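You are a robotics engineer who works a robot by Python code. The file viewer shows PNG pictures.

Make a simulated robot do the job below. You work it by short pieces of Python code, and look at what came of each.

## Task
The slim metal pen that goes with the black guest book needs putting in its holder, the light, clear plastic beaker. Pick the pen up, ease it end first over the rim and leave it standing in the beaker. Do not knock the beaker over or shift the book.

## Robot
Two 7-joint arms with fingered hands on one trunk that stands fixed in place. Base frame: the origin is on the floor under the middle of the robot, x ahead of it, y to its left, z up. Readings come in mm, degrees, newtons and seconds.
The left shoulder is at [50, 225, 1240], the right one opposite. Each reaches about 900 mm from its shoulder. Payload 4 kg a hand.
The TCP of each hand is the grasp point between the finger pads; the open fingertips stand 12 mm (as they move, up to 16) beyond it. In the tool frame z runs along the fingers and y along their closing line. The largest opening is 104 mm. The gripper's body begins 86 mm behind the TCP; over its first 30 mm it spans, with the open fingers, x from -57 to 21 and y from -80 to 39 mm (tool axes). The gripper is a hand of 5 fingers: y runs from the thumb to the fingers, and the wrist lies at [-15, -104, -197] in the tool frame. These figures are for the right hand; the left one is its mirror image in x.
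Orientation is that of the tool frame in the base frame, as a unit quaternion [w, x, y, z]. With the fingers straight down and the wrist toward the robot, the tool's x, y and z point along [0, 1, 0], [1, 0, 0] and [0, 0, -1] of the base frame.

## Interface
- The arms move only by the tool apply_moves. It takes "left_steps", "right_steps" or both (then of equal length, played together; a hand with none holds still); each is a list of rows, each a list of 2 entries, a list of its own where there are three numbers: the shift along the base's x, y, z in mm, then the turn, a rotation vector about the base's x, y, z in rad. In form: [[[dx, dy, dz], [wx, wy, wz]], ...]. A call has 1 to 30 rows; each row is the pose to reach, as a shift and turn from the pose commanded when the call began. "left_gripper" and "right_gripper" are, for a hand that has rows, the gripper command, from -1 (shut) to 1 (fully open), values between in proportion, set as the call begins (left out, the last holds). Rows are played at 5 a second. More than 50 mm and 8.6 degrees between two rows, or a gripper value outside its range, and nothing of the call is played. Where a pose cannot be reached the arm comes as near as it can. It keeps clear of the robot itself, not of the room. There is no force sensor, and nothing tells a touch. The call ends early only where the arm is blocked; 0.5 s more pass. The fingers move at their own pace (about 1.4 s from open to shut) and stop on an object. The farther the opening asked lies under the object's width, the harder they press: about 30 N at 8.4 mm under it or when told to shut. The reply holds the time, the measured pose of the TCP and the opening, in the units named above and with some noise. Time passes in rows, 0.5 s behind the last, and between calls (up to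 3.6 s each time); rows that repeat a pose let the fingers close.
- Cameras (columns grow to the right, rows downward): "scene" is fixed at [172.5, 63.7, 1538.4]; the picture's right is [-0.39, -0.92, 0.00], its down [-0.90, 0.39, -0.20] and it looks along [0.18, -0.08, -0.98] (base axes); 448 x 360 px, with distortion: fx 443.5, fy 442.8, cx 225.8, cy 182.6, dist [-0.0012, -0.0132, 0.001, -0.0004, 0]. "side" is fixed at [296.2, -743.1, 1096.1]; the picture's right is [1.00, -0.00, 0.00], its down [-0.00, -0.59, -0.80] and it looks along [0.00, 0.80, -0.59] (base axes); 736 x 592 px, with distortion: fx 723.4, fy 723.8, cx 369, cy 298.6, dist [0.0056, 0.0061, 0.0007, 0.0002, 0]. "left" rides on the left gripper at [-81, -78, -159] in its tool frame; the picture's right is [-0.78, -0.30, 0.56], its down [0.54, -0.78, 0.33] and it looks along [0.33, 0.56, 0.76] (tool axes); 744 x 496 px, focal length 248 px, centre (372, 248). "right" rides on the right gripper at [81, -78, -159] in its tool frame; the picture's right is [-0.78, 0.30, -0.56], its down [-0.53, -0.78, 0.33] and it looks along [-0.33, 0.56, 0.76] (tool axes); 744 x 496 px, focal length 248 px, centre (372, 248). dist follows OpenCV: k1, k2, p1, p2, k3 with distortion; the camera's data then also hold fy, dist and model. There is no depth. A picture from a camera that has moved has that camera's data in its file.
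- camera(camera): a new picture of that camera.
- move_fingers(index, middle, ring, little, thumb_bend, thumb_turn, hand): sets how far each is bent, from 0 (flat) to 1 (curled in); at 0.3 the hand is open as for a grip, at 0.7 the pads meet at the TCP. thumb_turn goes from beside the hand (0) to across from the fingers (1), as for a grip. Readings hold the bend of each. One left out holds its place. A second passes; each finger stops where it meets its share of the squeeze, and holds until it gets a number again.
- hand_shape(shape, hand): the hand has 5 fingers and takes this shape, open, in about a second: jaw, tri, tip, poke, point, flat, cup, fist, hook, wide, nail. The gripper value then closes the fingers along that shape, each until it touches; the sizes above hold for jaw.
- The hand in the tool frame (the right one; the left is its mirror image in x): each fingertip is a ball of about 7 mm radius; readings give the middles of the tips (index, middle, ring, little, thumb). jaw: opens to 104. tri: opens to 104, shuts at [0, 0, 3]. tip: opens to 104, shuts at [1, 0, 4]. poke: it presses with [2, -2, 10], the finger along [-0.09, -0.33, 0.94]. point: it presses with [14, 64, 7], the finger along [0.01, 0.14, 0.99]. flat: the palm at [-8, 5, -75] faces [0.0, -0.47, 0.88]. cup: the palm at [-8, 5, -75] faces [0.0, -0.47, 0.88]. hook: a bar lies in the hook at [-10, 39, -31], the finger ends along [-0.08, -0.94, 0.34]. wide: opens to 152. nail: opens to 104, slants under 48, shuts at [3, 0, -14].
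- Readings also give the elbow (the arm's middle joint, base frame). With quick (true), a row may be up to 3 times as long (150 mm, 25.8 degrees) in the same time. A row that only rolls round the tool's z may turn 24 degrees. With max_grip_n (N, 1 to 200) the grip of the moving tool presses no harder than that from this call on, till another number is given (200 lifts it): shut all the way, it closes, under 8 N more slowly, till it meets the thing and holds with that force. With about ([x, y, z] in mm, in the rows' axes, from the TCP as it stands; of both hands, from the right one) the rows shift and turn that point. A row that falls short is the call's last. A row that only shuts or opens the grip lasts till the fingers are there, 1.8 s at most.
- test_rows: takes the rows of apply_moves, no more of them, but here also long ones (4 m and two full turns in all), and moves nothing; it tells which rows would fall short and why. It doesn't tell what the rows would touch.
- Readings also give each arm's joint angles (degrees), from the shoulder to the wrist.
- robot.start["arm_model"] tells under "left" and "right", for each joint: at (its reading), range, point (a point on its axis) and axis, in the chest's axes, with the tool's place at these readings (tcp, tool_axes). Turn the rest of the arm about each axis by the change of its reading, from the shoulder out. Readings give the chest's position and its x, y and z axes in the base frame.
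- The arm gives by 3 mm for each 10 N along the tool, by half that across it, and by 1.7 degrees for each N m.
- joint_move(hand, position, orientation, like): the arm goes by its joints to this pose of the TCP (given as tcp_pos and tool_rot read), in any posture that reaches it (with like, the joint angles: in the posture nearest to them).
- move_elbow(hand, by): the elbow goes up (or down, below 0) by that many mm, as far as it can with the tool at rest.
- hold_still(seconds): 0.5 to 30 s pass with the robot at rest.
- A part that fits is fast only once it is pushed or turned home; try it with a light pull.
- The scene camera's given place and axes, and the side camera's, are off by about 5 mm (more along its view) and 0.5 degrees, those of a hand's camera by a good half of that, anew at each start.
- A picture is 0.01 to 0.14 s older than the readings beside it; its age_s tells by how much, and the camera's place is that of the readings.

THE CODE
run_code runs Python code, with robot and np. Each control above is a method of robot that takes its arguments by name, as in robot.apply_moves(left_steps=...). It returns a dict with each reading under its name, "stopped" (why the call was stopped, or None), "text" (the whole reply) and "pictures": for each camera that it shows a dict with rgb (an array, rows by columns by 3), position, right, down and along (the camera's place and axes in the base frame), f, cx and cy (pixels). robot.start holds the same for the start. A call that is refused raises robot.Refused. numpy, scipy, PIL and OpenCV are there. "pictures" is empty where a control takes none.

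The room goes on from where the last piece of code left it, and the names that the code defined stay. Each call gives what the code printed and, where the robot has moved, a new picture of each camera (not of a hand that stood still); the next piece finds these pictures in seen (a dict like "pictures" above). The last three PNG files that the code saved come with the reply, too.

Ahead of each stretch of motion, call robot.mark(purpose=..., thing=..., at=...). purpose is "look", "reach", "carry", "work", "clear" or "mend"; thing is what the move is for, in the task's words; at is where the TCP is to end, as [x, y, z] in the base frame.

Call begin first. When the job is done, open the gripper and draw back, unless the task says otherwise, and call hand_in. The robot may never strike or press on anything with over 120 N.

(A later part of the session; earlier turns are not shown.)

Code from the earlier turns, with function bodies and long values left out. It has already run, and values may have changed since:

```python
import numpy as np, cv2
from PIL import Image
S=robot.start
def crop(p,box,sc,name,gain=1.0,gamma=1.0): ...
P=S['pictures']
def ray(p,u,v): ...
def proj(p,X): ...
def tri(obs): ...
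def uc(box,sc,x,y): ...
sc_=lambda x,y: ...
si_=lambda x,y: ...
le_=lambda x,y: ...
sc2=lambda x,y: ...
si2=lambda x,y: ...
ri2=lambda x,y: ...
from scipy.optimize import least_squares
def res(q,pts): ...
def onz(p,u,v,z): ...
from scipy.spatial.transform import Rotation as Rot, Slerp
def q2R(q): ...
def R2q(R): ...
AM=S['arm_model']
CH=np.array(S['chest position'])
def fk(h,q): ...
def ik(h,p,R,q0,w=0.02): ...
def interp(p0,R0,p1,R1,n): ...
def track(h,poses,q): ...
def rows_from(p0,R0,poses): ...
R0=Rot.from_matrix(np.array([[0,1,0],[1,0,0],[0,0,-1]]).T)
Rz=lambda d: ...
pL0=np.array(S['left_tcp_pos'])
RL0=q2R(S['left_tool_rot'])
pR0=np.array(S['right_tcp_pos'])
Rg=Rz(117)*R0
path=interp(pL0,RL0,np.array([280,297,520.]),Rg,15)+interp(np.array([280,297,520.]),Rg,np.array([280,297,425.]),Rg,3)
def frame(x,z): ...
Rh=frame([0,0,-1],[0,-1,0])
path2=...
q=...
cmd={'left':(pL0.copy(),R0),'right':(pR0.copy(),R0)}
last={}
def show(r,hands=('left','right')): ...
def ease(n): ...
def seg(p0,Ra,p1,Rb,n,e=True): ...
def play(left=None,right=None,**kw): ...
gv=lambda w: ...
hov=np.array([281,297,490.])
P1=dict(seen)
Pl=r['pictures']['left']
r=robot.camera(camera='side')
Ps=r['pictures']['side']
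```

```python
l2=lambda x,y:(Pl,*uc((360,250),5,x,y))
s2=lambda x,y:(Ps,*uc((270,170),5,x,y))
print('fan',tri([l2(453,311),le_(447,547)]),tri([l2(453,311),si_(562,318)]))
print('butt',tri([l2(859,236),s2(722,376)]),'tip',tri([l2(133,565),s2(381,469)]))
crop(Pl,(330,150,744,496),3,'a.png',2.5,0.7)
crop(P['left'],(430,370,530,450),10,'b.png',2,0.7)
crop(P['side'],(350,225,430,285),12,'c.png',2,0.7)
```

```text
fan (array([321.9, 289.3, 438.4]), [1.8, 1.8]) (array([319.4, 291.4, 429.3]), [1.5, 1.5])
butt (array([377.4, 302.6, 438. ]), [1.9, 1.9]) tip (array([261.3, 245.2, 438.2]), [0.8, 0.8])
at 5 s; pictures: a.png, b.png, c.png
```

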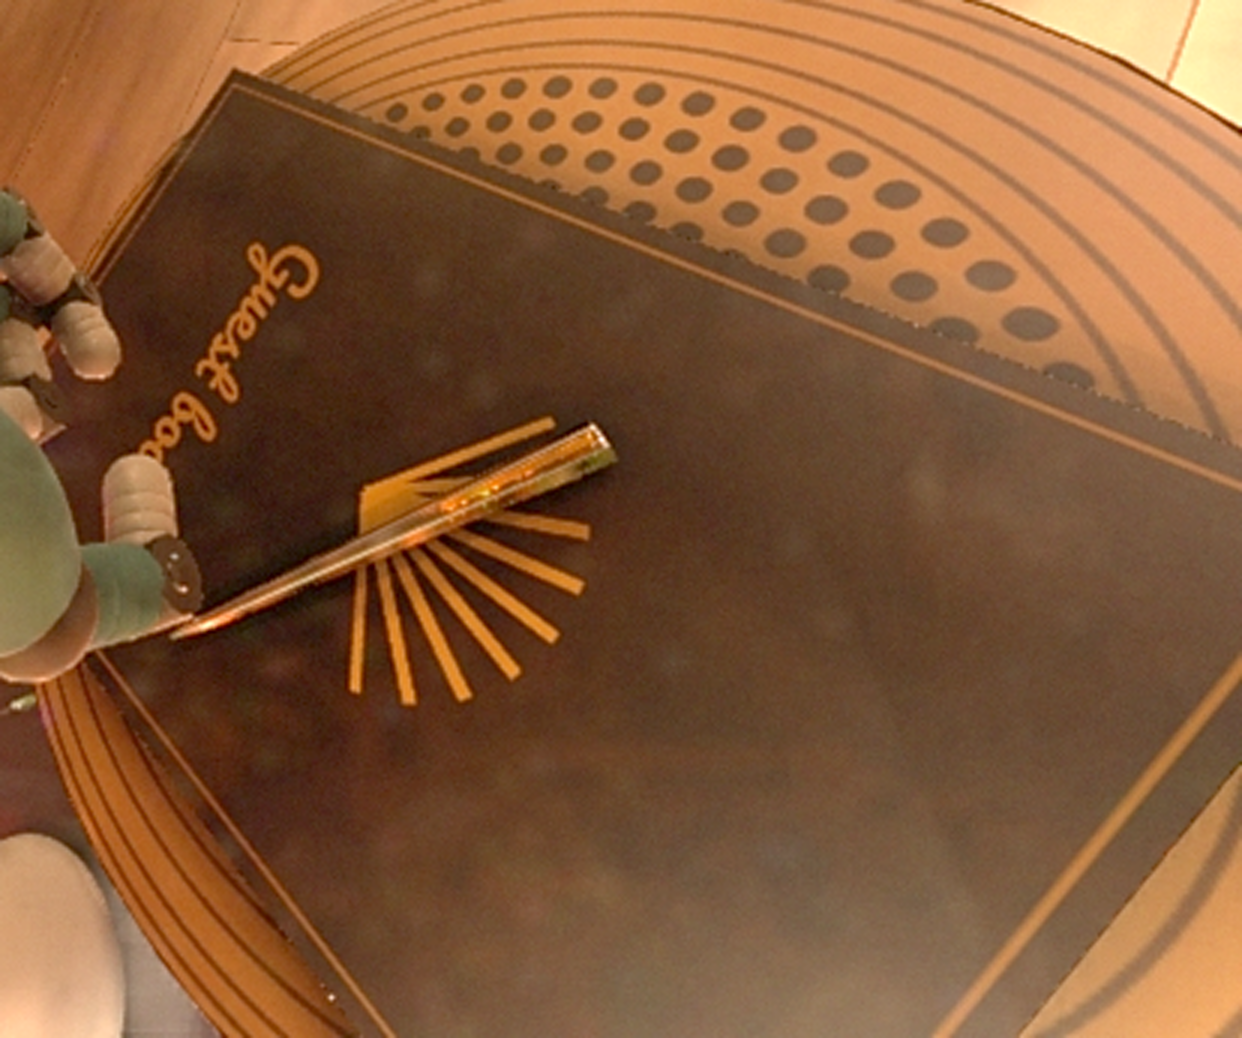

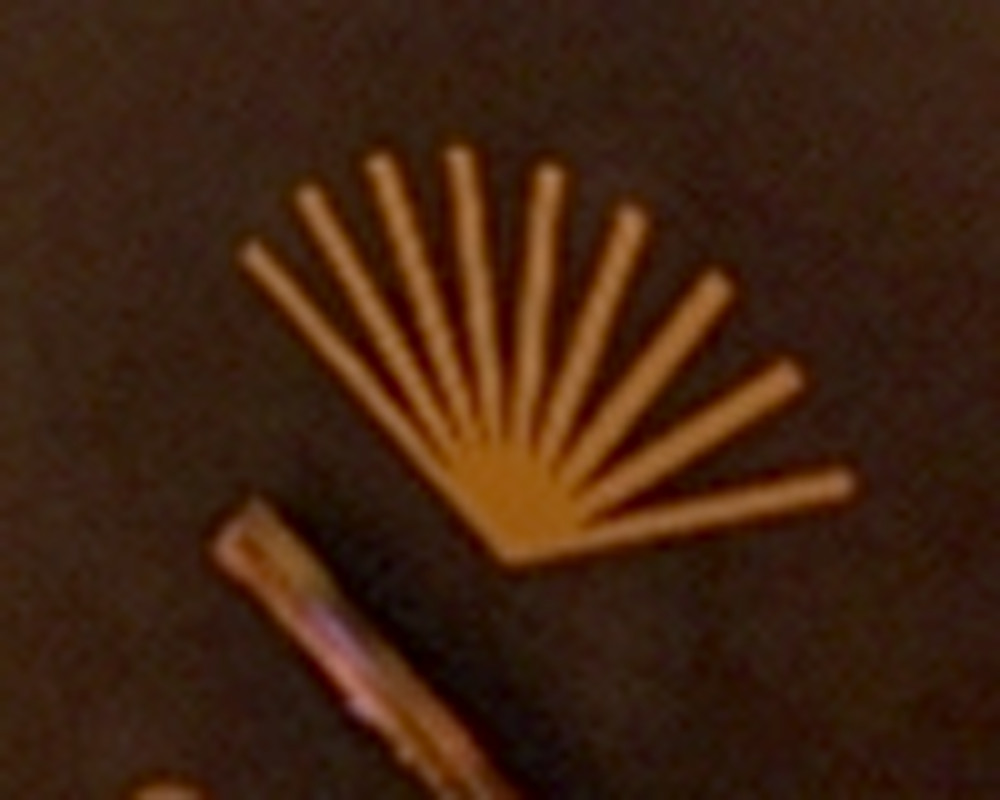

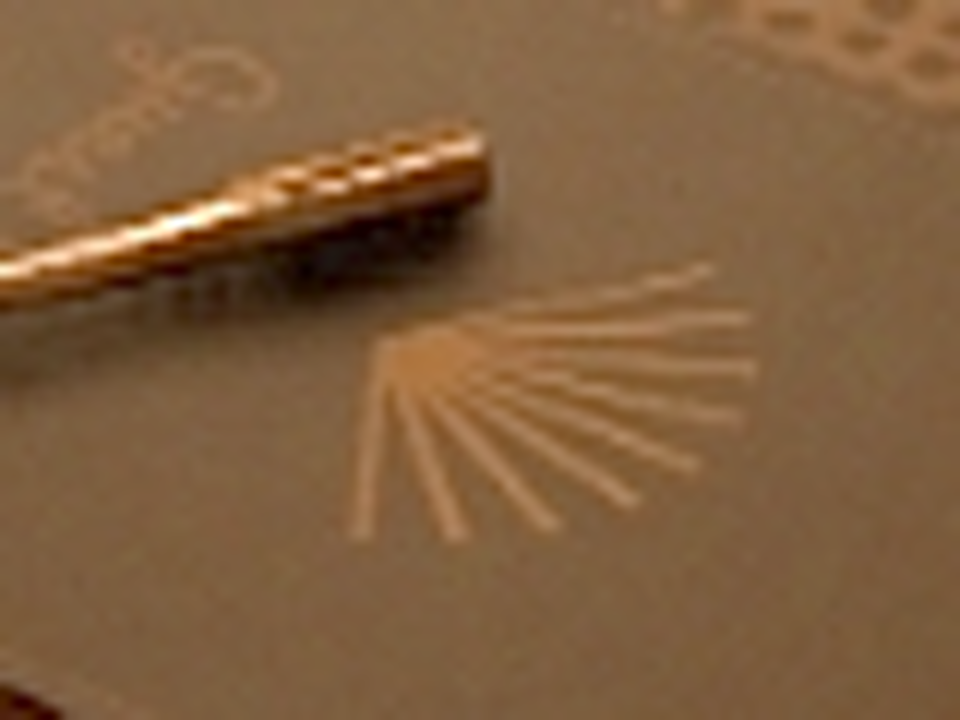

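```python
def tag(p,name): p=dict(p);p['name']=name;return p
C={'scene':tag(P['scene'],'scene'),'side':tag(P['side'],'side'),'l0':tag(P['left'],'left'),'l1':tag(Pl,'left'),'r0':tag(P['right'],'right')}
def o(c,box,sc): return lambda x,y:(c,*uc(box,sc,x,y))
a=o('scene',(60,170),6);b=o('side',(270,190),5);c=o('l0',(370,290),4);d=o('l1',(360,250),5);e=o('l0',(430,370),10);f=o('side',(350,225),12);g=o('l1',(330,150),3)
a2=o('scene',(280,80),10);b2=o('side',(430,450),7);r2=o('r0',(270,300),9)
E=[(247,247),(303,188),(377,152),(458,146),(551,164),(634,204),(722,276),(798,370),(853,481)]
F=[(714,268),(752,316),(757,367),(742,416),(699,466),(636,504),(555,529),(458,541),(360,539)]
D=[(773,203),None,(833,387),(822,480),(777,563),(711,628),(624,667),(532,673),(442,655)]
A=[(268,388),(294,364),(325,350),(357,345),(389,347),(419,360),(444,378),(463,403),(472,439)]
pts=[]
for i in range(9):
    pts.append(([e(*E[i]),f(*F[i]),a(*A[i])]+([d(*D[i])] if D[i] else []),'book'))
pts+=[([a(668,217),b(730,603),c(786,245)],'book'),([b(1052,322),c(254,127)],'book'),([a(502,860),b(67,317)],'book'),([b(425,85),c(146,795),g(234,69)],'book')]
pts+=[([a2(393,437),b2(383,718),r2(343,435)],None),([a2(465,310),b2(449,332),r2(494,422)],None),([a2(45,487),b2(456,235),r2(43,168)],None)]
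pts+=[([('scene',231.3,244.3),('side',267.5,440),('l0',656.5,392),('r0',111,372)],None),([('scene',305,248),('r0',171,447.5)],None)]
names=['scene','side','left','right'];sig={'scene':(4,.4),'side':(4,.4),'left':(2.2,.22),'right':(2.2,.22)}
def corr(p,x):
    M=np.array([p['right'],p['down'],p['along']]).T
    M2=M@Rot.from_rotvec(np.radians(x[3:6])).as_matrix()
    q=dict(p);q['position']=p['position']+M@x[:3];q['right'],q['down'],q['along']=M2.T;return q
def ba(pts,known=[]):
    X0=np.array([tri([(C[k],u,v) for k,u,v in ob])[0] for ob,_ in pts])
    def f(x):
        cx={n:x[6*i:6*i+6] for i,n in enumerate(names)};CC={k:corr(p,cx[p['name']]) for k,p in C.items()}
        X=x[25:].reshape(-1,3);r=[]
        for n in names: r+=list(cx[n][:3]/sig[n][0])+list(cx[n][3:]/sig[n][1])
        for (ob,t),Xi in zip(pts,X):
            for k,u,v in ob: r+=list((proj(CC[k],Xi)[0]-[u,v])/0.5)
            if t=='book': r.append((Xi[2]-x[24])/0.3)
        for k,u,v,Xk,s in known: r+=list((proj(CC[k],Xk)[0]-[u,v])/s)
        return np.array(r)
    r=least_squares(f,np.r_[np.zeros(24),430,X0.ravel()],loss='soft_l1',f_scale=2)
    cov=np.linalg.inv(r.jac.T@r.jac)
    return r,{n:r.x[6*i:6*i+6] for i,n in enumerate(names)},np.sqrt(np.diag(cov))
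rb,CX,sd=ba(pts)
print({k:v.round(2) for k,v in CX.items()},'book z',rb.x[24],sd[24],'rms',np.sqrt(np.mean(rb.fun**2)),np.abs(rb.fun).max())
print(rb.x[25:].reshape(-1,3).round(1)[8:])
cl=corr(Pl,CX['left']);cs=corr(Ps,CX['side'])
print('butt',tri([(cl,*l2(859,236)[1:]),(cs,*s2(722,376)[1:])]),'tip',tri([(cl,*l2(133,565)[1:]),(cs,*s2(381,469)[1:])]))
def tips(r,h): return np.array(r[h+'_tcp_pos'])+q2R(r[h+'_tool_rot']).apply(np.array(r[h+'_fingertips']))
def overlay(p,box,sc,name,X,rad=7,gain=2,gamma=.7,lines=[]):
    crop(p,box,sc,name,gain,gamma);im=np.array(Image.open(name))
    T=lambda X:(proj(p,X)-box[:2]+.5)*sc-.5
    for Xi in X:
        uv=T(Xi)[0];dd=(Xi-p['position'])@p['along']
        cv2.circle(im,tuple(map(int,uv.round())),int(rad*p['f']/dd*sc),(0,255,255),1);cv2.circle(im,tuple(map(int,uv.round())),2,(0,255,255),-1)
    for L in lines: cv2.polylines(im,[T(np.array(L)).round().astype(np.int32)],False,(0,255,0),1)
    Image.fromarray(im).save(name)
overlay(cl,(310,210,430,370),6,'a.png',tips(last,'left'))
overlay(cs,(310,170,400,250),10,'b.png',tips(last,'left'))
overlay(cs,(410,130,630,220),5,'c.png',tips(last,'right'),gain=1,gamma=1)
```

```text
{'scene': array([17.54,  7.5 , 54.23, -0.17, -1.48, -0.57]), 'side': array([-5.19,  1.74,  0.47, -0.06,  0.22, -0.86]), 'left': array([-8.16,  0.25,  5.64, -0.65,  2.03,  0.08]), 'right': array([-0.11, -5.9 , -5.58,  0.09, -2.28,  0.76])} book z 429.58308866071013 4.464945243339979 rms 11.628629491314337 140.8814676569358
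[[ 313.2  236.6  429.6]
 [ 365.9  127.8  429.6]
 [ 484.3  285.5  429.6]
 [ 154.3  281.8  429.6]
 [ 271.2  446.8  429.5]
 [ 421.9 -282.3  419. ]
 [ 421.5 -283.1  511.7]
 [ 445.8 -190.4  419.6]
 [ 251.6   35.5  217.2]
 [ 151.  -161.4  158.1]]
butt (array([375.1, 300.5, 437.2]), [1.7, 1.7]) tip (array([259.4, 243.8, 435.1]), [0.3, 0.3])
at 5 s; pictures: a.png, b.png, c.png
```

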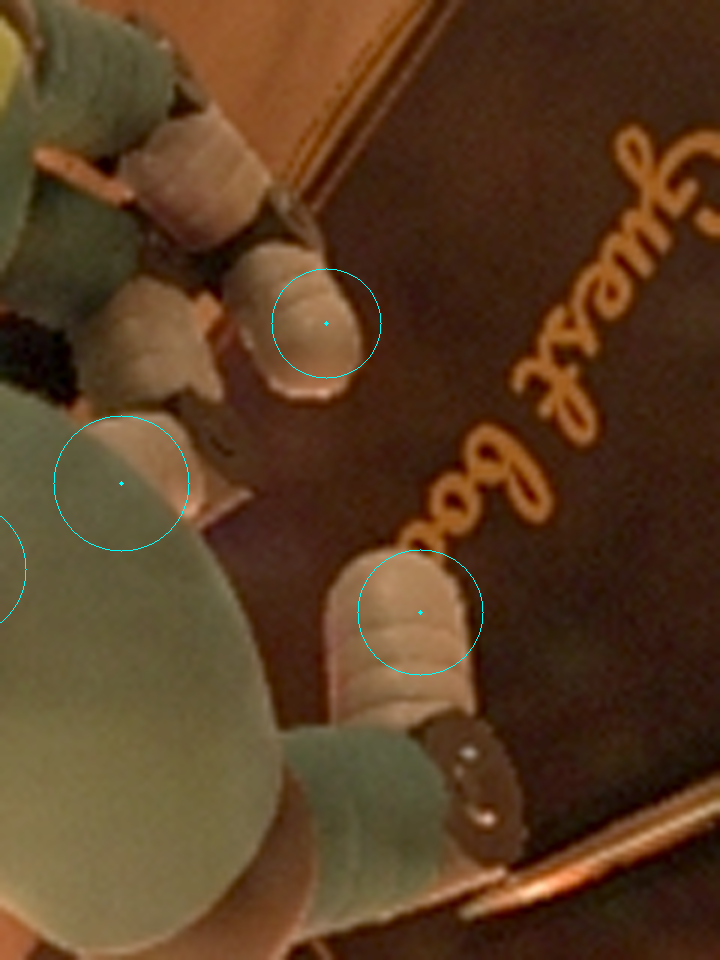

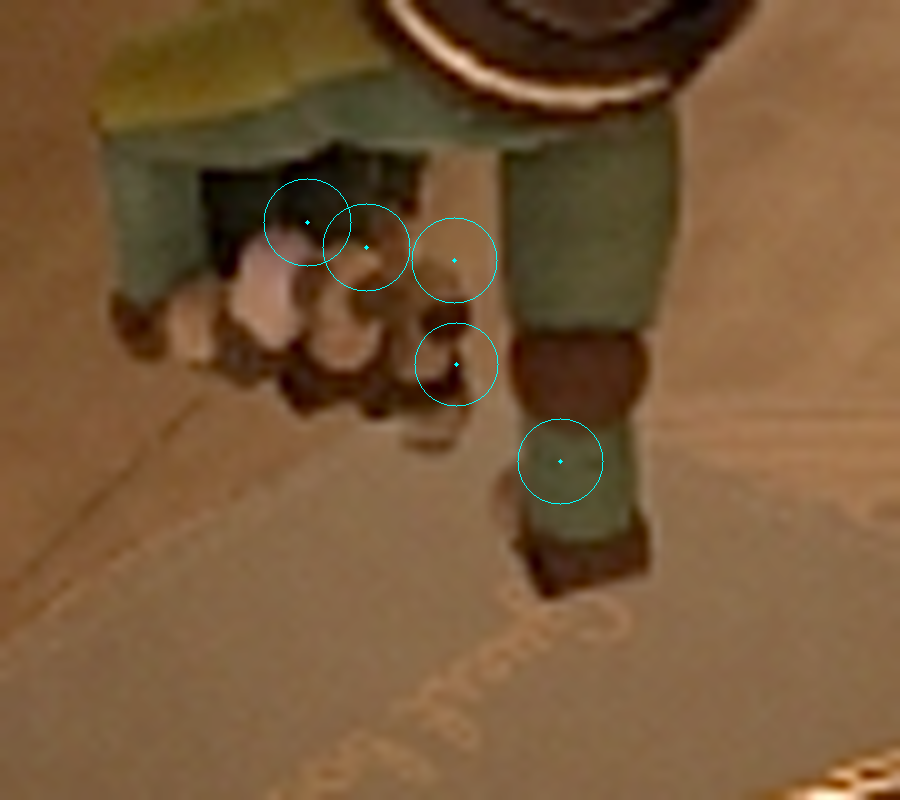

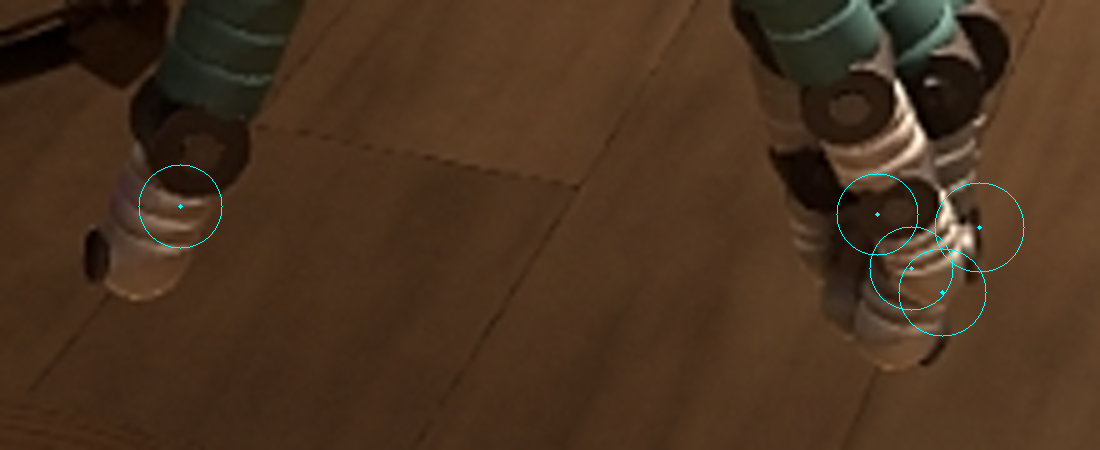

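```python
pts=pts[:-2]+[([('scene',231.3,244.3),('l0',656.5,392),('r0',111,372)],None),([('scene',305,248),('r0',171,447.5)],None)]
rb,CX,sd=ba(pts)
print({k:v.round(2) for k,v in CX.items()},'book z',rb.x[24],sd[24],'rms',np.sqrt(np.mean(rb.fun**2)),np.abs(rb.fun).max())
print(rb.x[25:].reshape(-1,3).round(1)[8:])
cl=corr(Pl,CX['left']);cs=corr(Ps,CX['side'])
print('butt',tri([(cl,*l2(859,236)[1:]),(cs,*s2(722,376)[1:])]),'tip',tri([(cl,*l2(133,565)[1:]),(cs,*s2(381,469)[1:])]))
overlay(cl,(310,210,430,370),6,'a.png',tips(last,'left'))
overlay(cs,(310,170,400,250),10,'b.png',tips(last,'left'))
overlay(cs,(410,130,630,220),5,'c.png',tips(last,'right'),gain=1,gamma=1)
```

```text
{'scene': array([-1.45,  1.38,  0.78, -0.1 ,  0.  , -0.05]), 'side': array([ 1.53, -1.22,  0.32,  0.07,  0.09, -0.34]), 'left': array([ 1.22,  0.3 , -1.13, -0.15,  0.  ,  0.01]), 'right': array([ 0.13,  1.79, -0.63, -0.16, -0.07,  0.  ])} book z 434.9704206402787 2.659240608036358 rms 0.349022209618872 1.0393926796744495
[[ 318.4  237.5  435. ]
 [ 371.4  129.2  434.9]
 [ 488.8  287.6  434.9]
 [ 156.6  286.3  435. ]
 [ 274.6  447.2  435. ]
 [ 419.  -299.9  451.2]
 [ 419.6 -299.3  537.8]
 [ 442.3 -211.2  450.6]
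 [ 242.5   14.1   35.9]
 [ 134.4 -207.6   37.2]]
butt (array([379.5, 300.6, 443.2]), [1.5, 1.5]) tip (array([264.6, 244.3, 441.5]), [1.1, 1.1])
at 5 s; pictures: a.png, b.png, c.png
```

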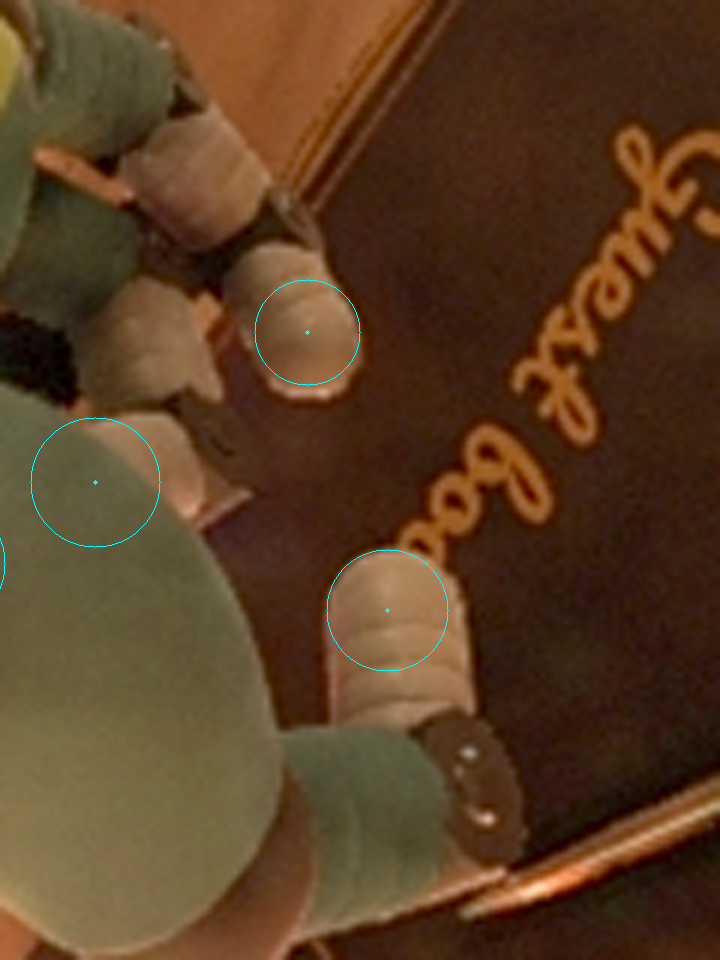

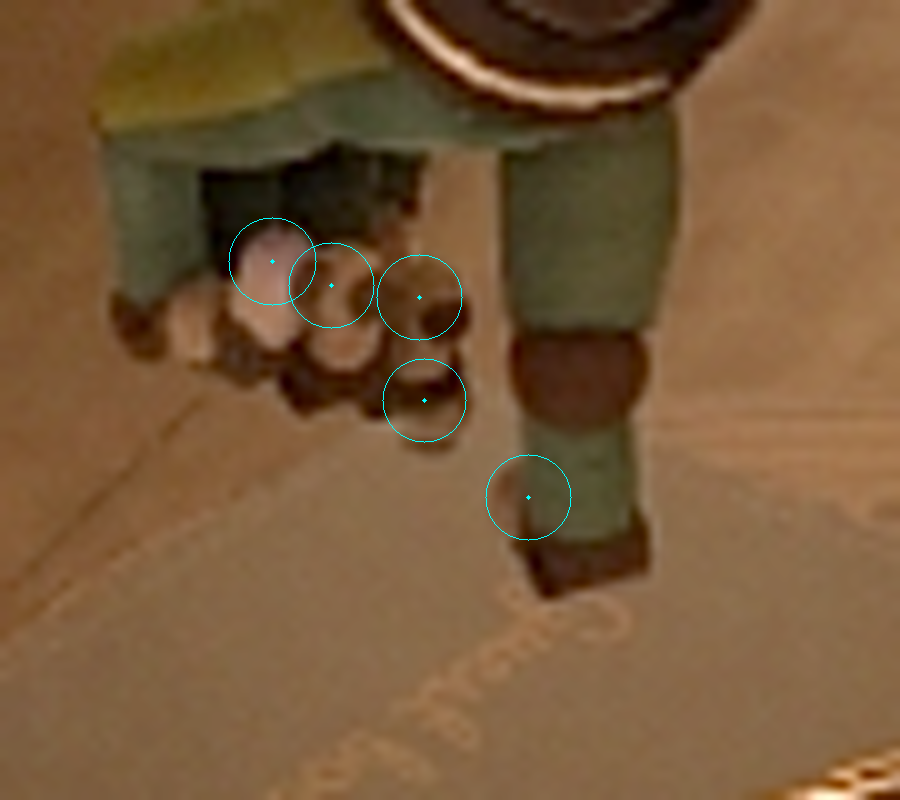

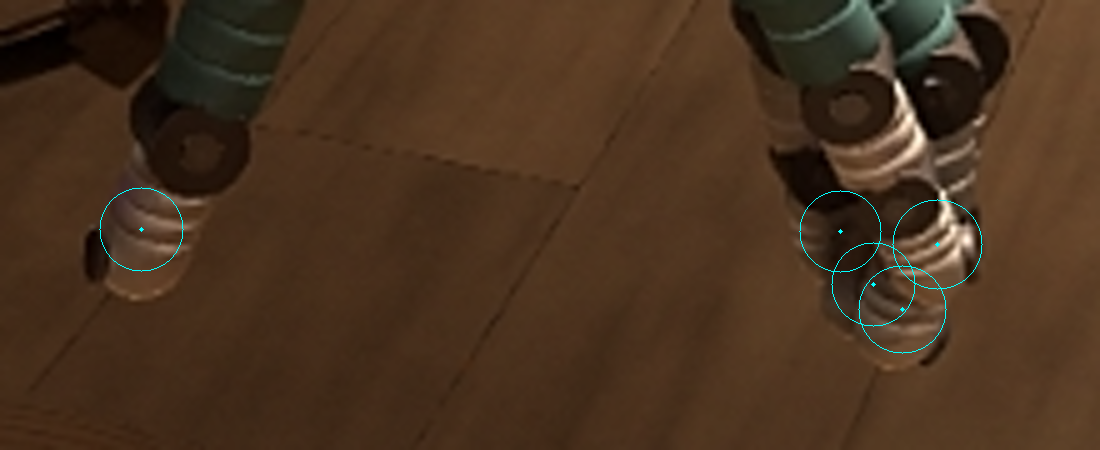

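```python
butt=np.array([379.5,300.6]);tip=np.array([264.6,244.3]);u=(butt-tip)/np.linalg.norm(butt-tip)
hd=np.degrees(np.arctan2(u[1],u[0]));Rg=Rz(90+hd)*R0
G=butt-61*u
tg=np.r_[G,0]-Rg.apply([-3,0,0]);tg[2]=453
print(hd,G,tg)
path=seg(*cmd['left'],tg,Rg,5)
print(robot.test_rows(left_steps=rows_from(*cmd['left'],path+[(tg-[0,0,30],Rg)]))['text'])
robot.mark(purpose='reach',thing='pen',at=[float(tg[0]),float(tg[1]),428])
r=play(left=path);show(r,['left'])
```

```text
26.104451896769675 [324.72240323 273.75945432] [322.02842306 272.43942749 453.        ]
left hand would fall short: row 6 (row 6: the arm is stretched; short by 14.0 mm and 0.0 degrees; no clear posture reaches the last pose from here)
left fingertips at the last pose, as now bent (base frame): [[315.0, 291.0, 436.0], [314.0, 265.0, 470.0], [301.0, 255.0, 478.0], [292.0, 249.0, 485.0], [332.0, 255.0, 438.0]]
t 6.5 stopped None
  left tcp_pos [320.3, 271.7, 452.6]
  left tool_rot [0.001, -0.225, 0.974, 0.0]
  left gripper_width 23.2
  left shape nail
  left bend [0.71, 0.93, 0.95, 0.96, 0.5, 1.0]
  left fingertips [[-3.3, 19.9, -13.4], [8.6, -3.9, -47.2], [25.3, -6.3, -54.5], [36.2, -7.9, -62.3], [-2.9, -19.6, -15.4]]
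  left joint angles [12.7, 0.4, -19.4, 31.4, -22.6, -71.7, 146.5]
  left elbow [141.5, 222.1, 902.4]
at 6 s; pictures: scene, left, side
```

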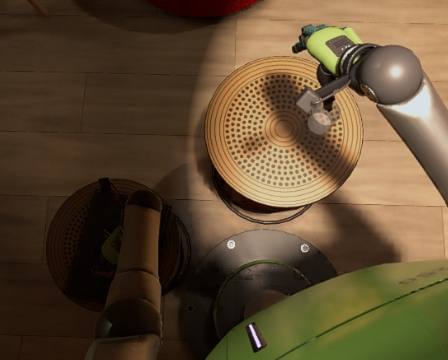

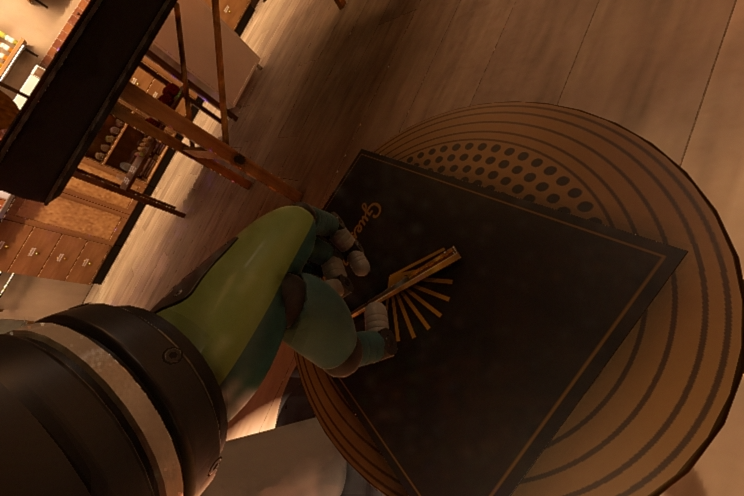

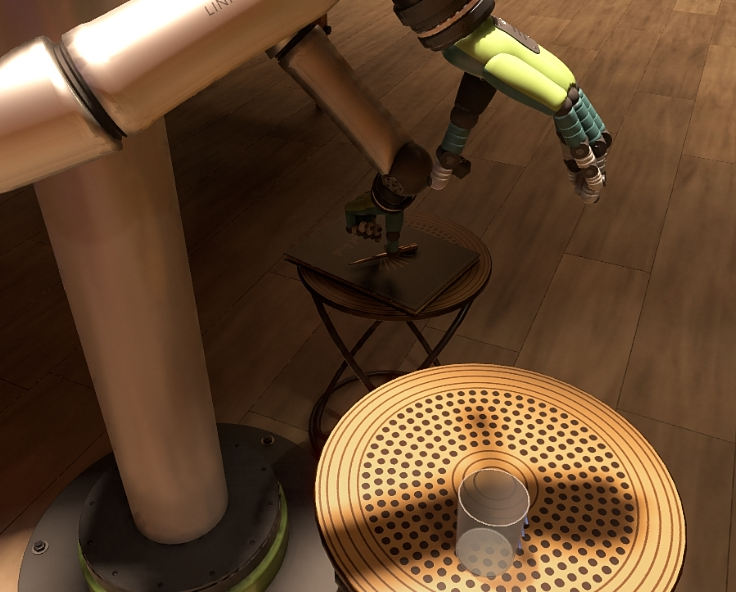

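```python
P2=dict(seen);rd2=dict(last)
crop(P2['left'],(330,220,480,360),7,'a.png',2.5,0.7)
crop(P2['left'],(340,130,700,330),3,'b.png',2.5,0.7)
crop(P2['side'],(330,190,440,280),9,'c.png',2.5,0.7)
Gp=np.r_[G,440.]
for lean in (6,9,12,15):
    Rl=Rg*Rot.from_euler('y',-lean,degrees=True)
    t=Gp-Rl.apply([-3,0,-14.4])
    print(lean,Rl.apply([0,0,1]).round(2),t.round(1),ik('left',t,Rl,np.array(last['left_joint angles']))[0].round(),robot.test_rows(left_steps=rows_from(*cmd['left'],seg(*cmd['left'],t,Rl,3)))['text'].split('\n')[0])
```

```text
6 [ 0.09  0.05 -0.99] [323.4 273.1 425.4] [ 22.  -4. -23.   7. -27. -57. 161.] left hand would fall short: row 3 (row 3: the arm is stretched; short by 6.0 mm and 1.0 degrees; no clear posture reaches the last pose from here)
9 [ 0.14  0.07 -0.99] [324.1 273.4 425.3] [ 21.  -4. -25.   7. -29. -56. 165.] left hand would fall short: row 3 (row 3: the arm is stretched; short by 4.0 mm and 1.0 degrees; no clear posture reaches the last pose from here)
12 [ 0.19  0.09 -0.98] [324.8 273.8 425.3] [ 20.  -4. -26.   7. -31. -55. 169.] left hand would fall short: row 3 (row 3: the arm is stretched; short by 4.0 mm and 1.0 degrees; no clear posture reaches the last pose from here)
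15 [ 0.23  0.11 -0.97] [325.5 274.1 425.3] [ 19.  -6.  -5.   8. -55. -54. 172.] every row is in reach
at 6 s; pictures: scene, side, a.png, b.png, c.png
```

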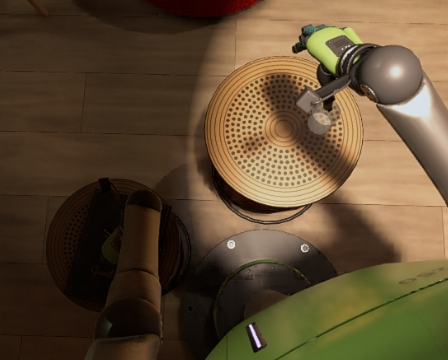

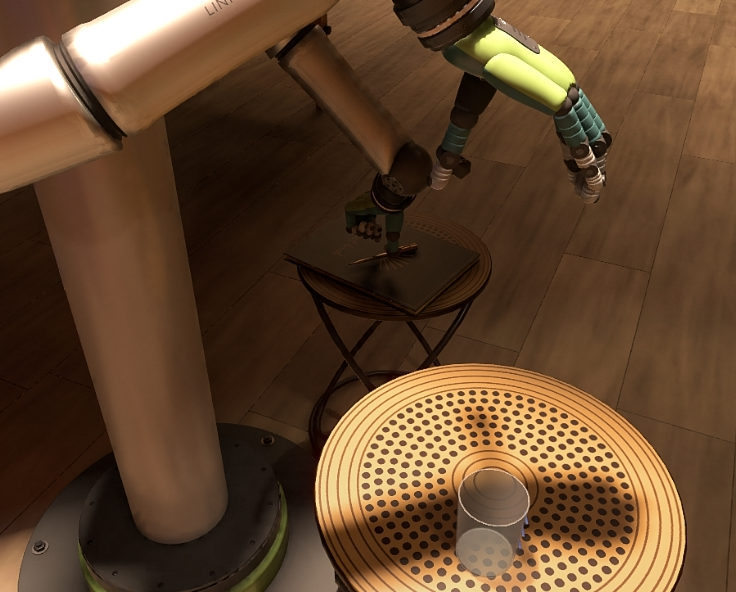

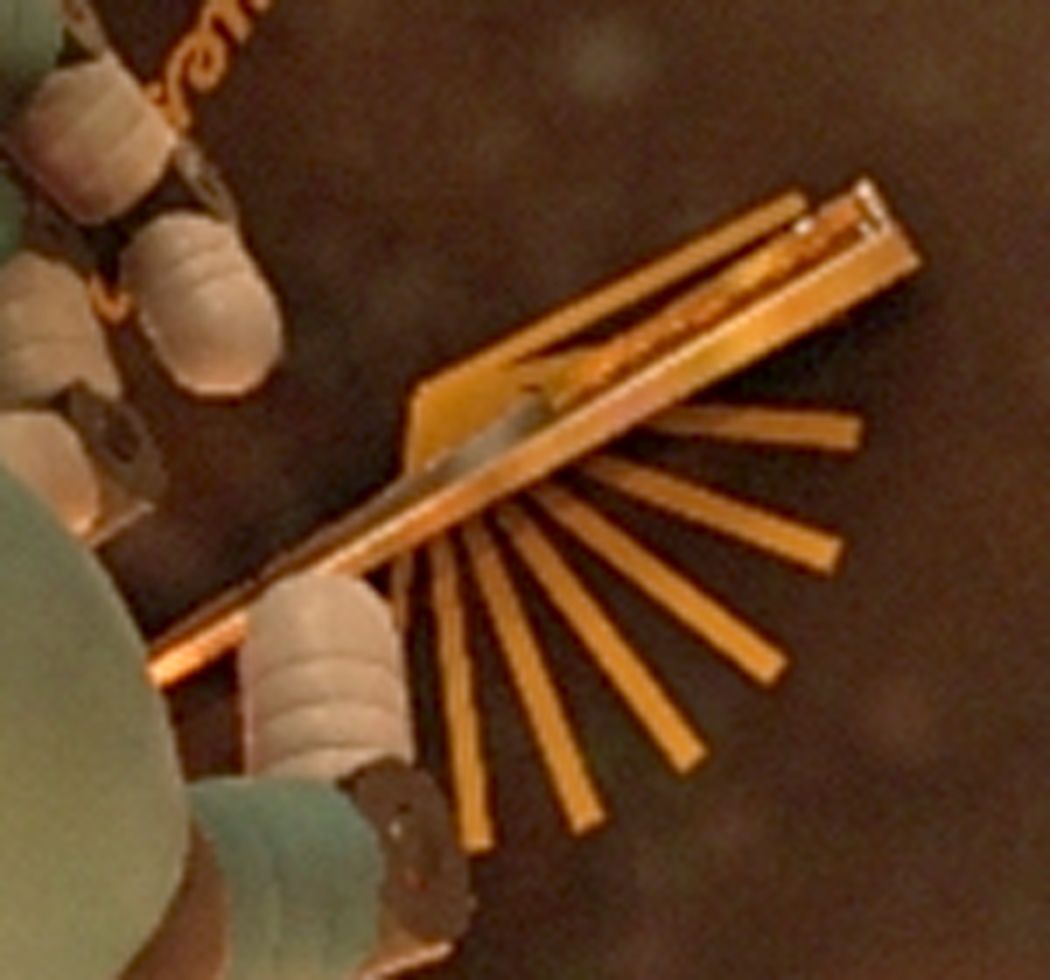

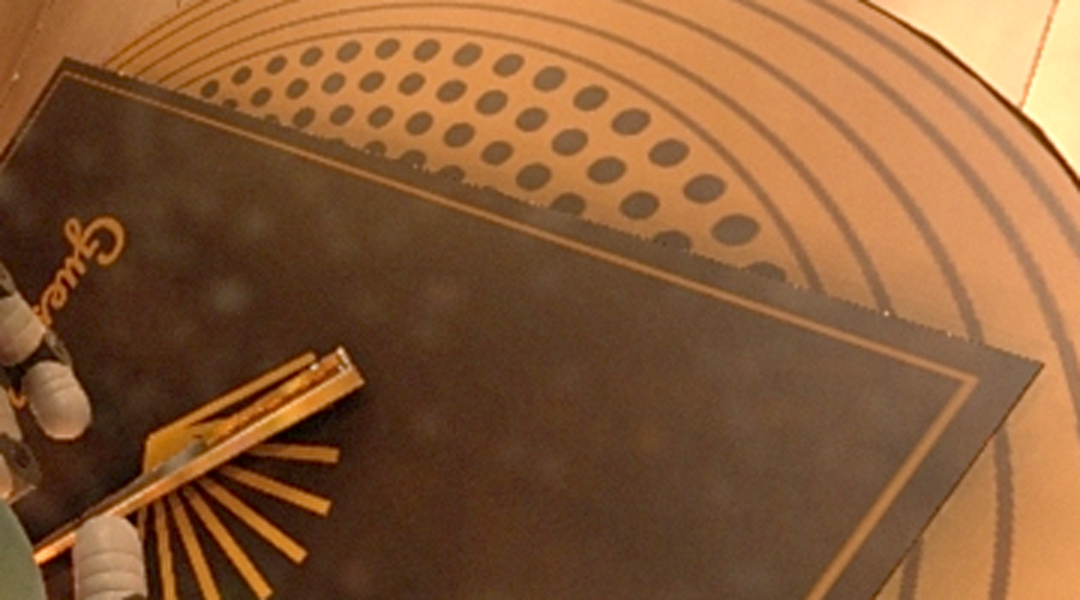

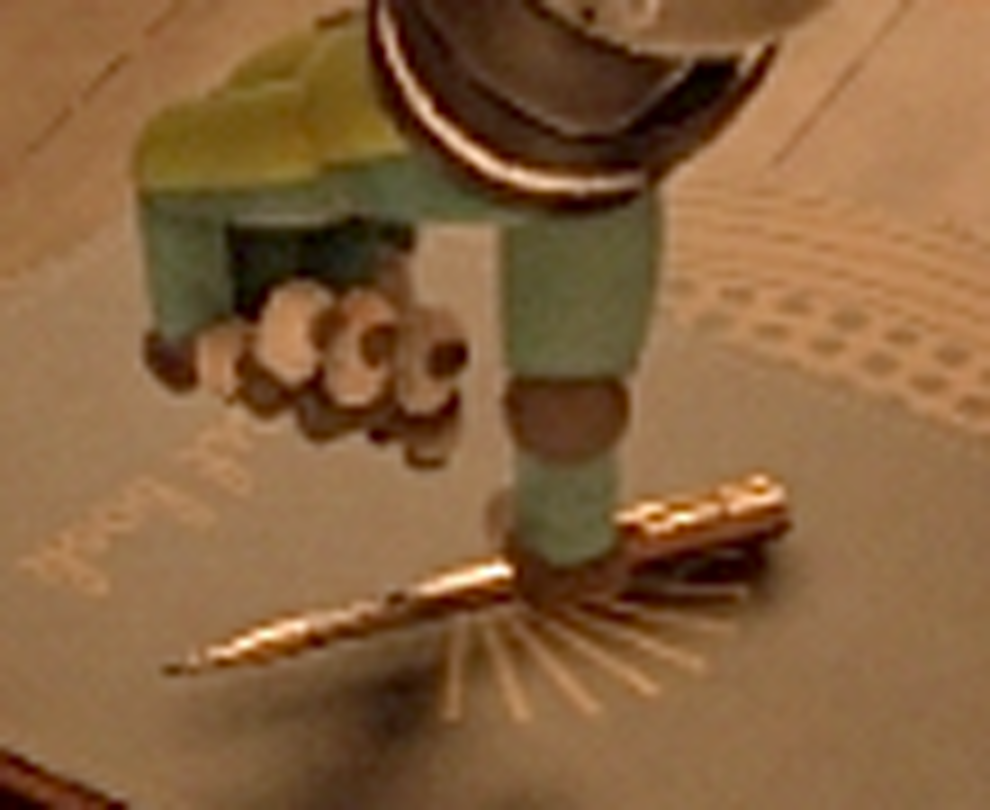

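```python
C['l2']=tag(P2['left'],'left')
h=o('l2',(330,220),7);hh=o('l2',(340,130),3)
H=[(802,198),None,(862,432),(838,557),(779,673),(697,763),(590,827),(481,851),None]
for i in range(9):
    if H[i]: pts[i][0].append(h(*H[i]))
pts[10][0].append(hh(1044,364));pts[12][0].append(hh(66,58))
tp=tips(rd2,'left')
known=[('l2',*uc((330,220),7,322,650),tp[4],1.2),('l2',*uc((330,220),7,215,322),tp[0],1.2)]
for kn in ([],known):
    rb,CX,sd=ba(pts,kn)
    print({k:v.round(2) for k,v in CX.items()},'book z',rb.x[24],sd[24],'rms',np.sqrt(np.mean(rb.fun**2)),np.abs(rb.fun).max())
zb=rb.x[24]
cl=corr(P2['left'],CX['left']);cl1=corr(Pl,CX['left']);cs=corr(P2['side'],CX['side'])
print('butt',tri([(cl,*uc((330,220),7,897,228)),(cl1,*l2(861,240)[1:]),(cs,*s2(722,379)[1:])]),'tip',tri([(cl1,*l2(133,565)[1:]),(cs,*s2(381,469)[1:])]))
# near edge of barrel, on plane of axis
for zz in (zb+5,):
    for xy in [(920,262),(640,425),(420,541),(165,688),(150,655),(400,485)]:
        X=onz(cl,*uc((330,220),7,*xy),zz);print(xy,X.round(1),'along',((butt-X[:2])@u).round(1),'lat',((X[:2]-butt)@np.array([-u[1],u[0]])).round(1))
sh=np.array([50.4,225.1,1240.1])
for s in (61,70):
  for th in (0,6,10,14):
    out=[]
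    for ph in (0,3,5,8):
        Rl=Rg*Rot.from_euler('y',-th,degrees=True)*Rot.from_euler('x',ph,degrees=True)
        t=np.r_[butt-s*u,441]-Rl.apply([-3,0,-14.4]);w=t+Rl.apply([15,-104,-197])
        q,e=ik('left',t,Rl,np.array(last['left_joint angles']))
        out.append((ph,round(np.linalg.norm(w-sh),1),int(q[3]),int(q[6])))
    print(s,th,out)
```

```text
{'scene': array([-1.09,  2.1 ,  0.55, -0.03, -0.02, -0.18]), 'side': array([ 2.49, -1.15, -0.15,  0.07,  0.04, -0.5 ]), 'left': array([ 0.93,  0.84, -1.27, -0.18, -0.07, -0.22]), 'right': array([ 0.19,  1.4 , -0.27, -0.12, -0.02, -0.03])} book z 435.0074448065683 2.132609995479284 rms 0.4102542506859118 1.253249762741234
{'scene': array([-1.12,  1.59,  0.31, -0.06, -0.04, -0.15]), 'side': array([ 2.28, -1.2 , -0.28,  0.1 ,  0.06, -0.48]), 'left': array([ 1.21, -0.19, -1.82, -0.24, -0.17, -0.12]), 'right': array([ 0.11,  1.27, -0.36, -0.11, -0.05, -0.01])} book z 435.49115933915544 1.2138605191200005 rms 0.4387962927980876 1.2407654017032428
butt (array([380.2, 300.8, 442.1]), [1.4, 0.9, 2.3]) tip (array([264.6, 244.1, 442.2]), [1.0, 1.0])
(920, 262) [383.4 297.1 440.5] along -2.0 lat -4.9
(640, 425) [353.  282.1 440.5] along 31.9 lat -5.0
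(420, 541) [326.2 270.3 440.5] along 61.3 lat -3.8
(165, 688) [291.2 253.3 440.5] along 100.1 lat -3.6
(150, 655) [288.3 257.2 440.5] along 101.0 lat 1.1
(400, 485) [323.  276.9 440.5] along 61.1 lat 3.5
61 0 [(0, np.float64(689.4), 6, 152), (3, np.float64(682.2), 7, 150), (5, np.float64(677.7), 18, 147), (8, np.float64(671.5), 26, 143)]
61 6 [(0, np.float64(685.3), 6, 160), (3, np.float64(677.9), 18, 156), (5, np.float64(673.3), 24, 153), (8, np.float64(666.8), 30, 150)]
61 10 [(0, np.float64(684.0), 6, 166), (3, np.float64(676.5), 20, 161), (5, np.float64(671.8), 25, 159), (8, np.float64(665.3), 31, 156)]
61 14 [(0, np.float64(683.7), 7, 171), (3, np.float64(676.2), 20, 167), (5, np.float64(671.5), 26, 164), (8, np.float64(664.9), 32, 161)]
70 0 [(0, np.float64(686.1), 6, 153), (3, np.float64(679.0), 16, 149), (5, np.float64(674.5), 23, 147), (8, np.float64(668.2), 29, 144)]
70 6 [(0, np.float64(682.3), 7, 161), (3, np.float64(674.9), 22, 156), (5, np.float64(670.3), 27, 153), (8, np.float64(663.8), 32, 151)]
70 10 [(0, np.float64(681.1), 10, 166), (3, np.float64(673.7), 24, 161), (5, np.float64(669.0), 28, 159), (8, np.float64(662.4), 33, 156)]
70 14 [(0, np.float64(681.1), 10, 171), (3, np.float64(673.5), 24, 166), (5, np.float64(668.8), 28, 164), (8, np.float64(662.2), 34, 162)]
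at 6 s; pictures: none, as the robot has not moved
```

```python
def toolray(p,rd,h,u_,v_):
    o_,d_=ray(p,u_,v_);R=q2R(rd[h+'_tool_rot']).inv()
    return R.apply(o_-np.array(rd[h+'_tcp_pos'])),R.apply(d_)
for nm,xy,xs in [('thumb IP disc',(412,850),(-10,-12)),('index DIP disc',(200,180),(-9,-11)),('middle DIP disc',(118,440),(2,))]:
    o_,d_=toolray(cl,rd2,'left',*uc((330,220),7,*xy))
    print(nm,[(o_+d_*(x-o_[0])/d_[0]).round(1) for x in xs])
X,_=tri([(cl,*uc((330,220),7,412,850)),(cs,*uc((330,190),9,625,565))]);print(q2R(rd2['left_tool_rot']).inv().apply(X-rd2['left_tcp_pos']),_)
butt=np.array([380.2,300.8]);tip=np.array([264.6,244.1]);u=(butt-tip)/np.linalg.norm(butt-tip)
Rg=Rz(90+np.degrees(np.arctan2(u[1],u[0])))*R0
for s,th,ph in [(66,7,3),(66,7,4),(68,8,2)]:
  for zc in (443,440):
    Rl=Rg*Rot.from_euler('y',-th,degrees=True)*Rot.from_euler('x',ph,degrees=True)
    t=np.r_[butt-s*u,zc]-Rl.apply([-3,0,-14.4])
    print(s,th,ph,zc,t.round(1),robot.test_rows(left_steps=rows_from(*cmd['left'],seg(*cmd['left'],t,Rl,3)))['text'])
```

```text
thumb IP disc [array([-10. , -43.7, -23.9]), array([-12. , -44.7, -27.7])]
index DIP disc [array([ -9. ,  32.6, -19.6]), array([-11. ,  29.5, -23.5])]
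middle DIP disc [array([  2. ,   1.6, -32.6])]
[ -9.13647906 -44.06325235 -19.06238555] [2.1, 2.1]
66 7 3 443 [320.2 270.5 428.4] every row is in reach
left fingertips at the last pose, as now bent (base frame): [[312.0, 289.0, 441.0], [306.0, 262.0, 474.0], [292.0, 253.0, 480.0], [282.0, 247.0, 486.0], [328.0, 253.0, 445.0]]
66 7 3 440 [320.2 270.5 425.4] every row is in reach
left fingertips at the last pose, as now bent (base frame): [[312.0, 289.0, 438.0], [306.0, 262.0, 471.0], [292.0, 253.0, 477.0], [282.0, 247.0, 483.0], [328.0, 253.0, 442.0]]
66 7 4 443 [320.3 270.3 428.4] every row is in reach
left fingertips at the last pose, as now bent (base frame): [[312.0, 289.0, 440.0], [306.0, 263.0, 474.0], [292.0, 253.0, 480.0], [282.0, 248.0, 486.0], [328.0, 253.0, 445.0]]
66 7 4 440 [320.3 270.3 425.4] every row is in reach
left fingertips at the last pose, as now bent (base frame): [[312.0, 289.0, 437.0], [306.0, 263.0, 471.0], [292.0, 253.0, 477.0], [282.0, 248.0, 483.0], [328.0, 253.0, 442.0]]
68 8 2 443 [318.5 270.  428.3] every row is in reach
left fingertips at the last pose, as now bent (base frame): [[310.0, 288.0, 441.0], [304.0, 261.0, 474.0], [290.0, 251.0, 479.0], [280.0, 245.0, 485.0], [327.0, 252.0, 444.0]]
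68 8 2 440 [318.5 270.  425.3] every row is in reach
left fingertips at the last pose, as now bent (base frame): [[310.0, 288.0, 438.0], [304.0, 261.0, 471.0], [290.0, 251.0, 476.0], [280.0, 245.0, 482.0], [327.0, 252.0, 441.0]]
at 6 s; pictures: scene, side
```

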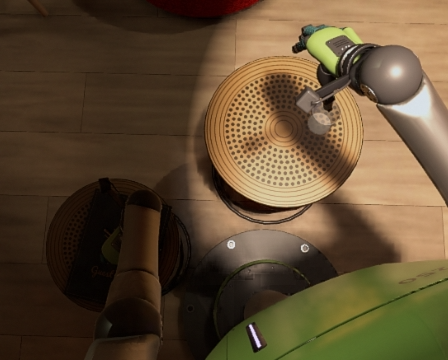

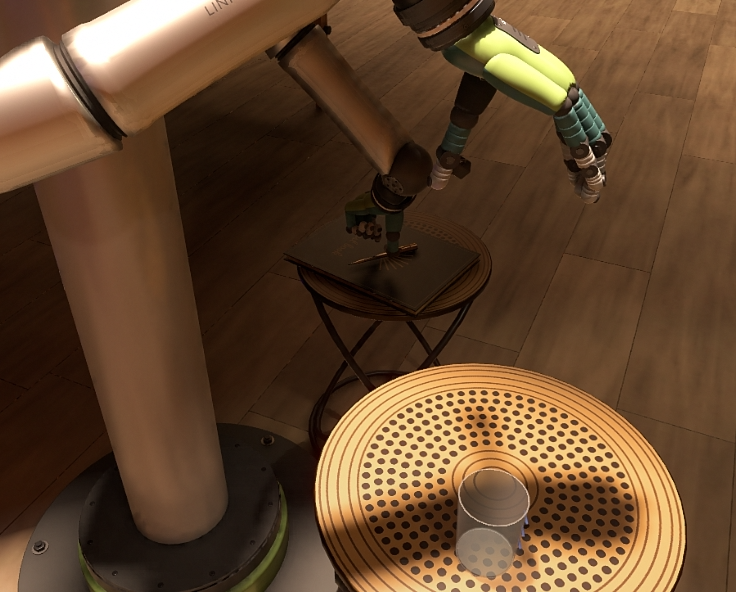

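```python
Rl=Rg*Rot.from_euler('y',-8,degrees=True)*Rot.from_euler('x',1.5,degrees=True)
t=np.r_[butt-67*u,443]-Rl.apply([-3,0,-14.4])
p0,Ra=cmd['left']
path=seg(p0,Ra,t+[0,0,8],Rl,3,False)+[(t+[0,0,3],Rl),(t,Rl)]
print(t,robot.test_rows(left_steps=rows_from(*cmd['left'],path))['text'])
robot.mark(purpose='reach',thing='pen',at=[float(v) for v in t])
r=play(left=path);show(r,['left']);print(tips(r,'left').round(1));print(r['text'][-400:])
print((q2R(r['left_tool_rot'])*Rl.inv()).as_rotvec(degrees=True))
pl=robot.camera(camera='left')['pictures']['left'];ps=robot.camera(camera='side')['pictures']['side']
crop(pl,(320,220,470,360),7,'a.png',2.5,0.7)
crop(ps,(330,200,440,290),9,'c.png',2.5,0.7)
```

```text
[319.34361566 270.53104218 428.32750701] every row is in reach
left fingertips at the last pose, as now bent (base frame): [[311.0, 288.0, 441.0], [305.0, 261.0, 474.0], [291.0, 251.0, 479.0], [281.0, 245.0, 485.0], [327.0, 253.0, 444.0]]
t 8.0 stopped None
  left tcp_pos [319.1, 271.5, 428.8]
  left tool_rot [0.073, -0.224, 0.972, 0.002]
  left gripper_width 23.2
  left shape nail
  left bend [0.71, 0.93, 0.95, 0.96, 0.5, 1.0]
  left fingertips [[-3.3, 19.9, -13.4], [8.6, -3.9, -47.2], [25.3, -6.3, -54.5], [36.2, -7.9, -62.3], [-2.9, -19.6, -15.4]]
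  left joint angles [14.5, -1.4, -22.2, 21.0, -28.2, -60.9, 159.3]
  left elbow [155.2, 210.1, 905.8]
[[311.5 290.3 442. ]
 [306.5 262.5 474.4]
 [291.7 252.8 479.3]
 [281.6 246.4 485.5]
 [328.  254.6 445. ]]
3, 0.3, 0.97]
right_fingertips: [[5.8, 57.9, 3.4], [-11.3, 59.5, 4.4], [-28.1, 59.4, 0.1], [-42.9, 57.5, -18.7], [0.5, -59.1, 1.2]]
right_joint angles: [-8.1, 17.4, -12.0, 127.0, 3.4, -79.4, 20.1]
right_elbow: [21.7, -327.7, 907.4]
left joints allow a turn about the tool's z of: [160.0, -10.0]
chest position: [0.5, 0.1, 1240.1]
chest axes: [[1.0, 0.0, -0.0001], [0.0, 1.0, 0.0], [0.0001, 0.0, 1.0]]
[-0.05775956 -0.25985545 -0.07642637]
at 8 s; pictures: scene, left, side, a.png, c.png
```

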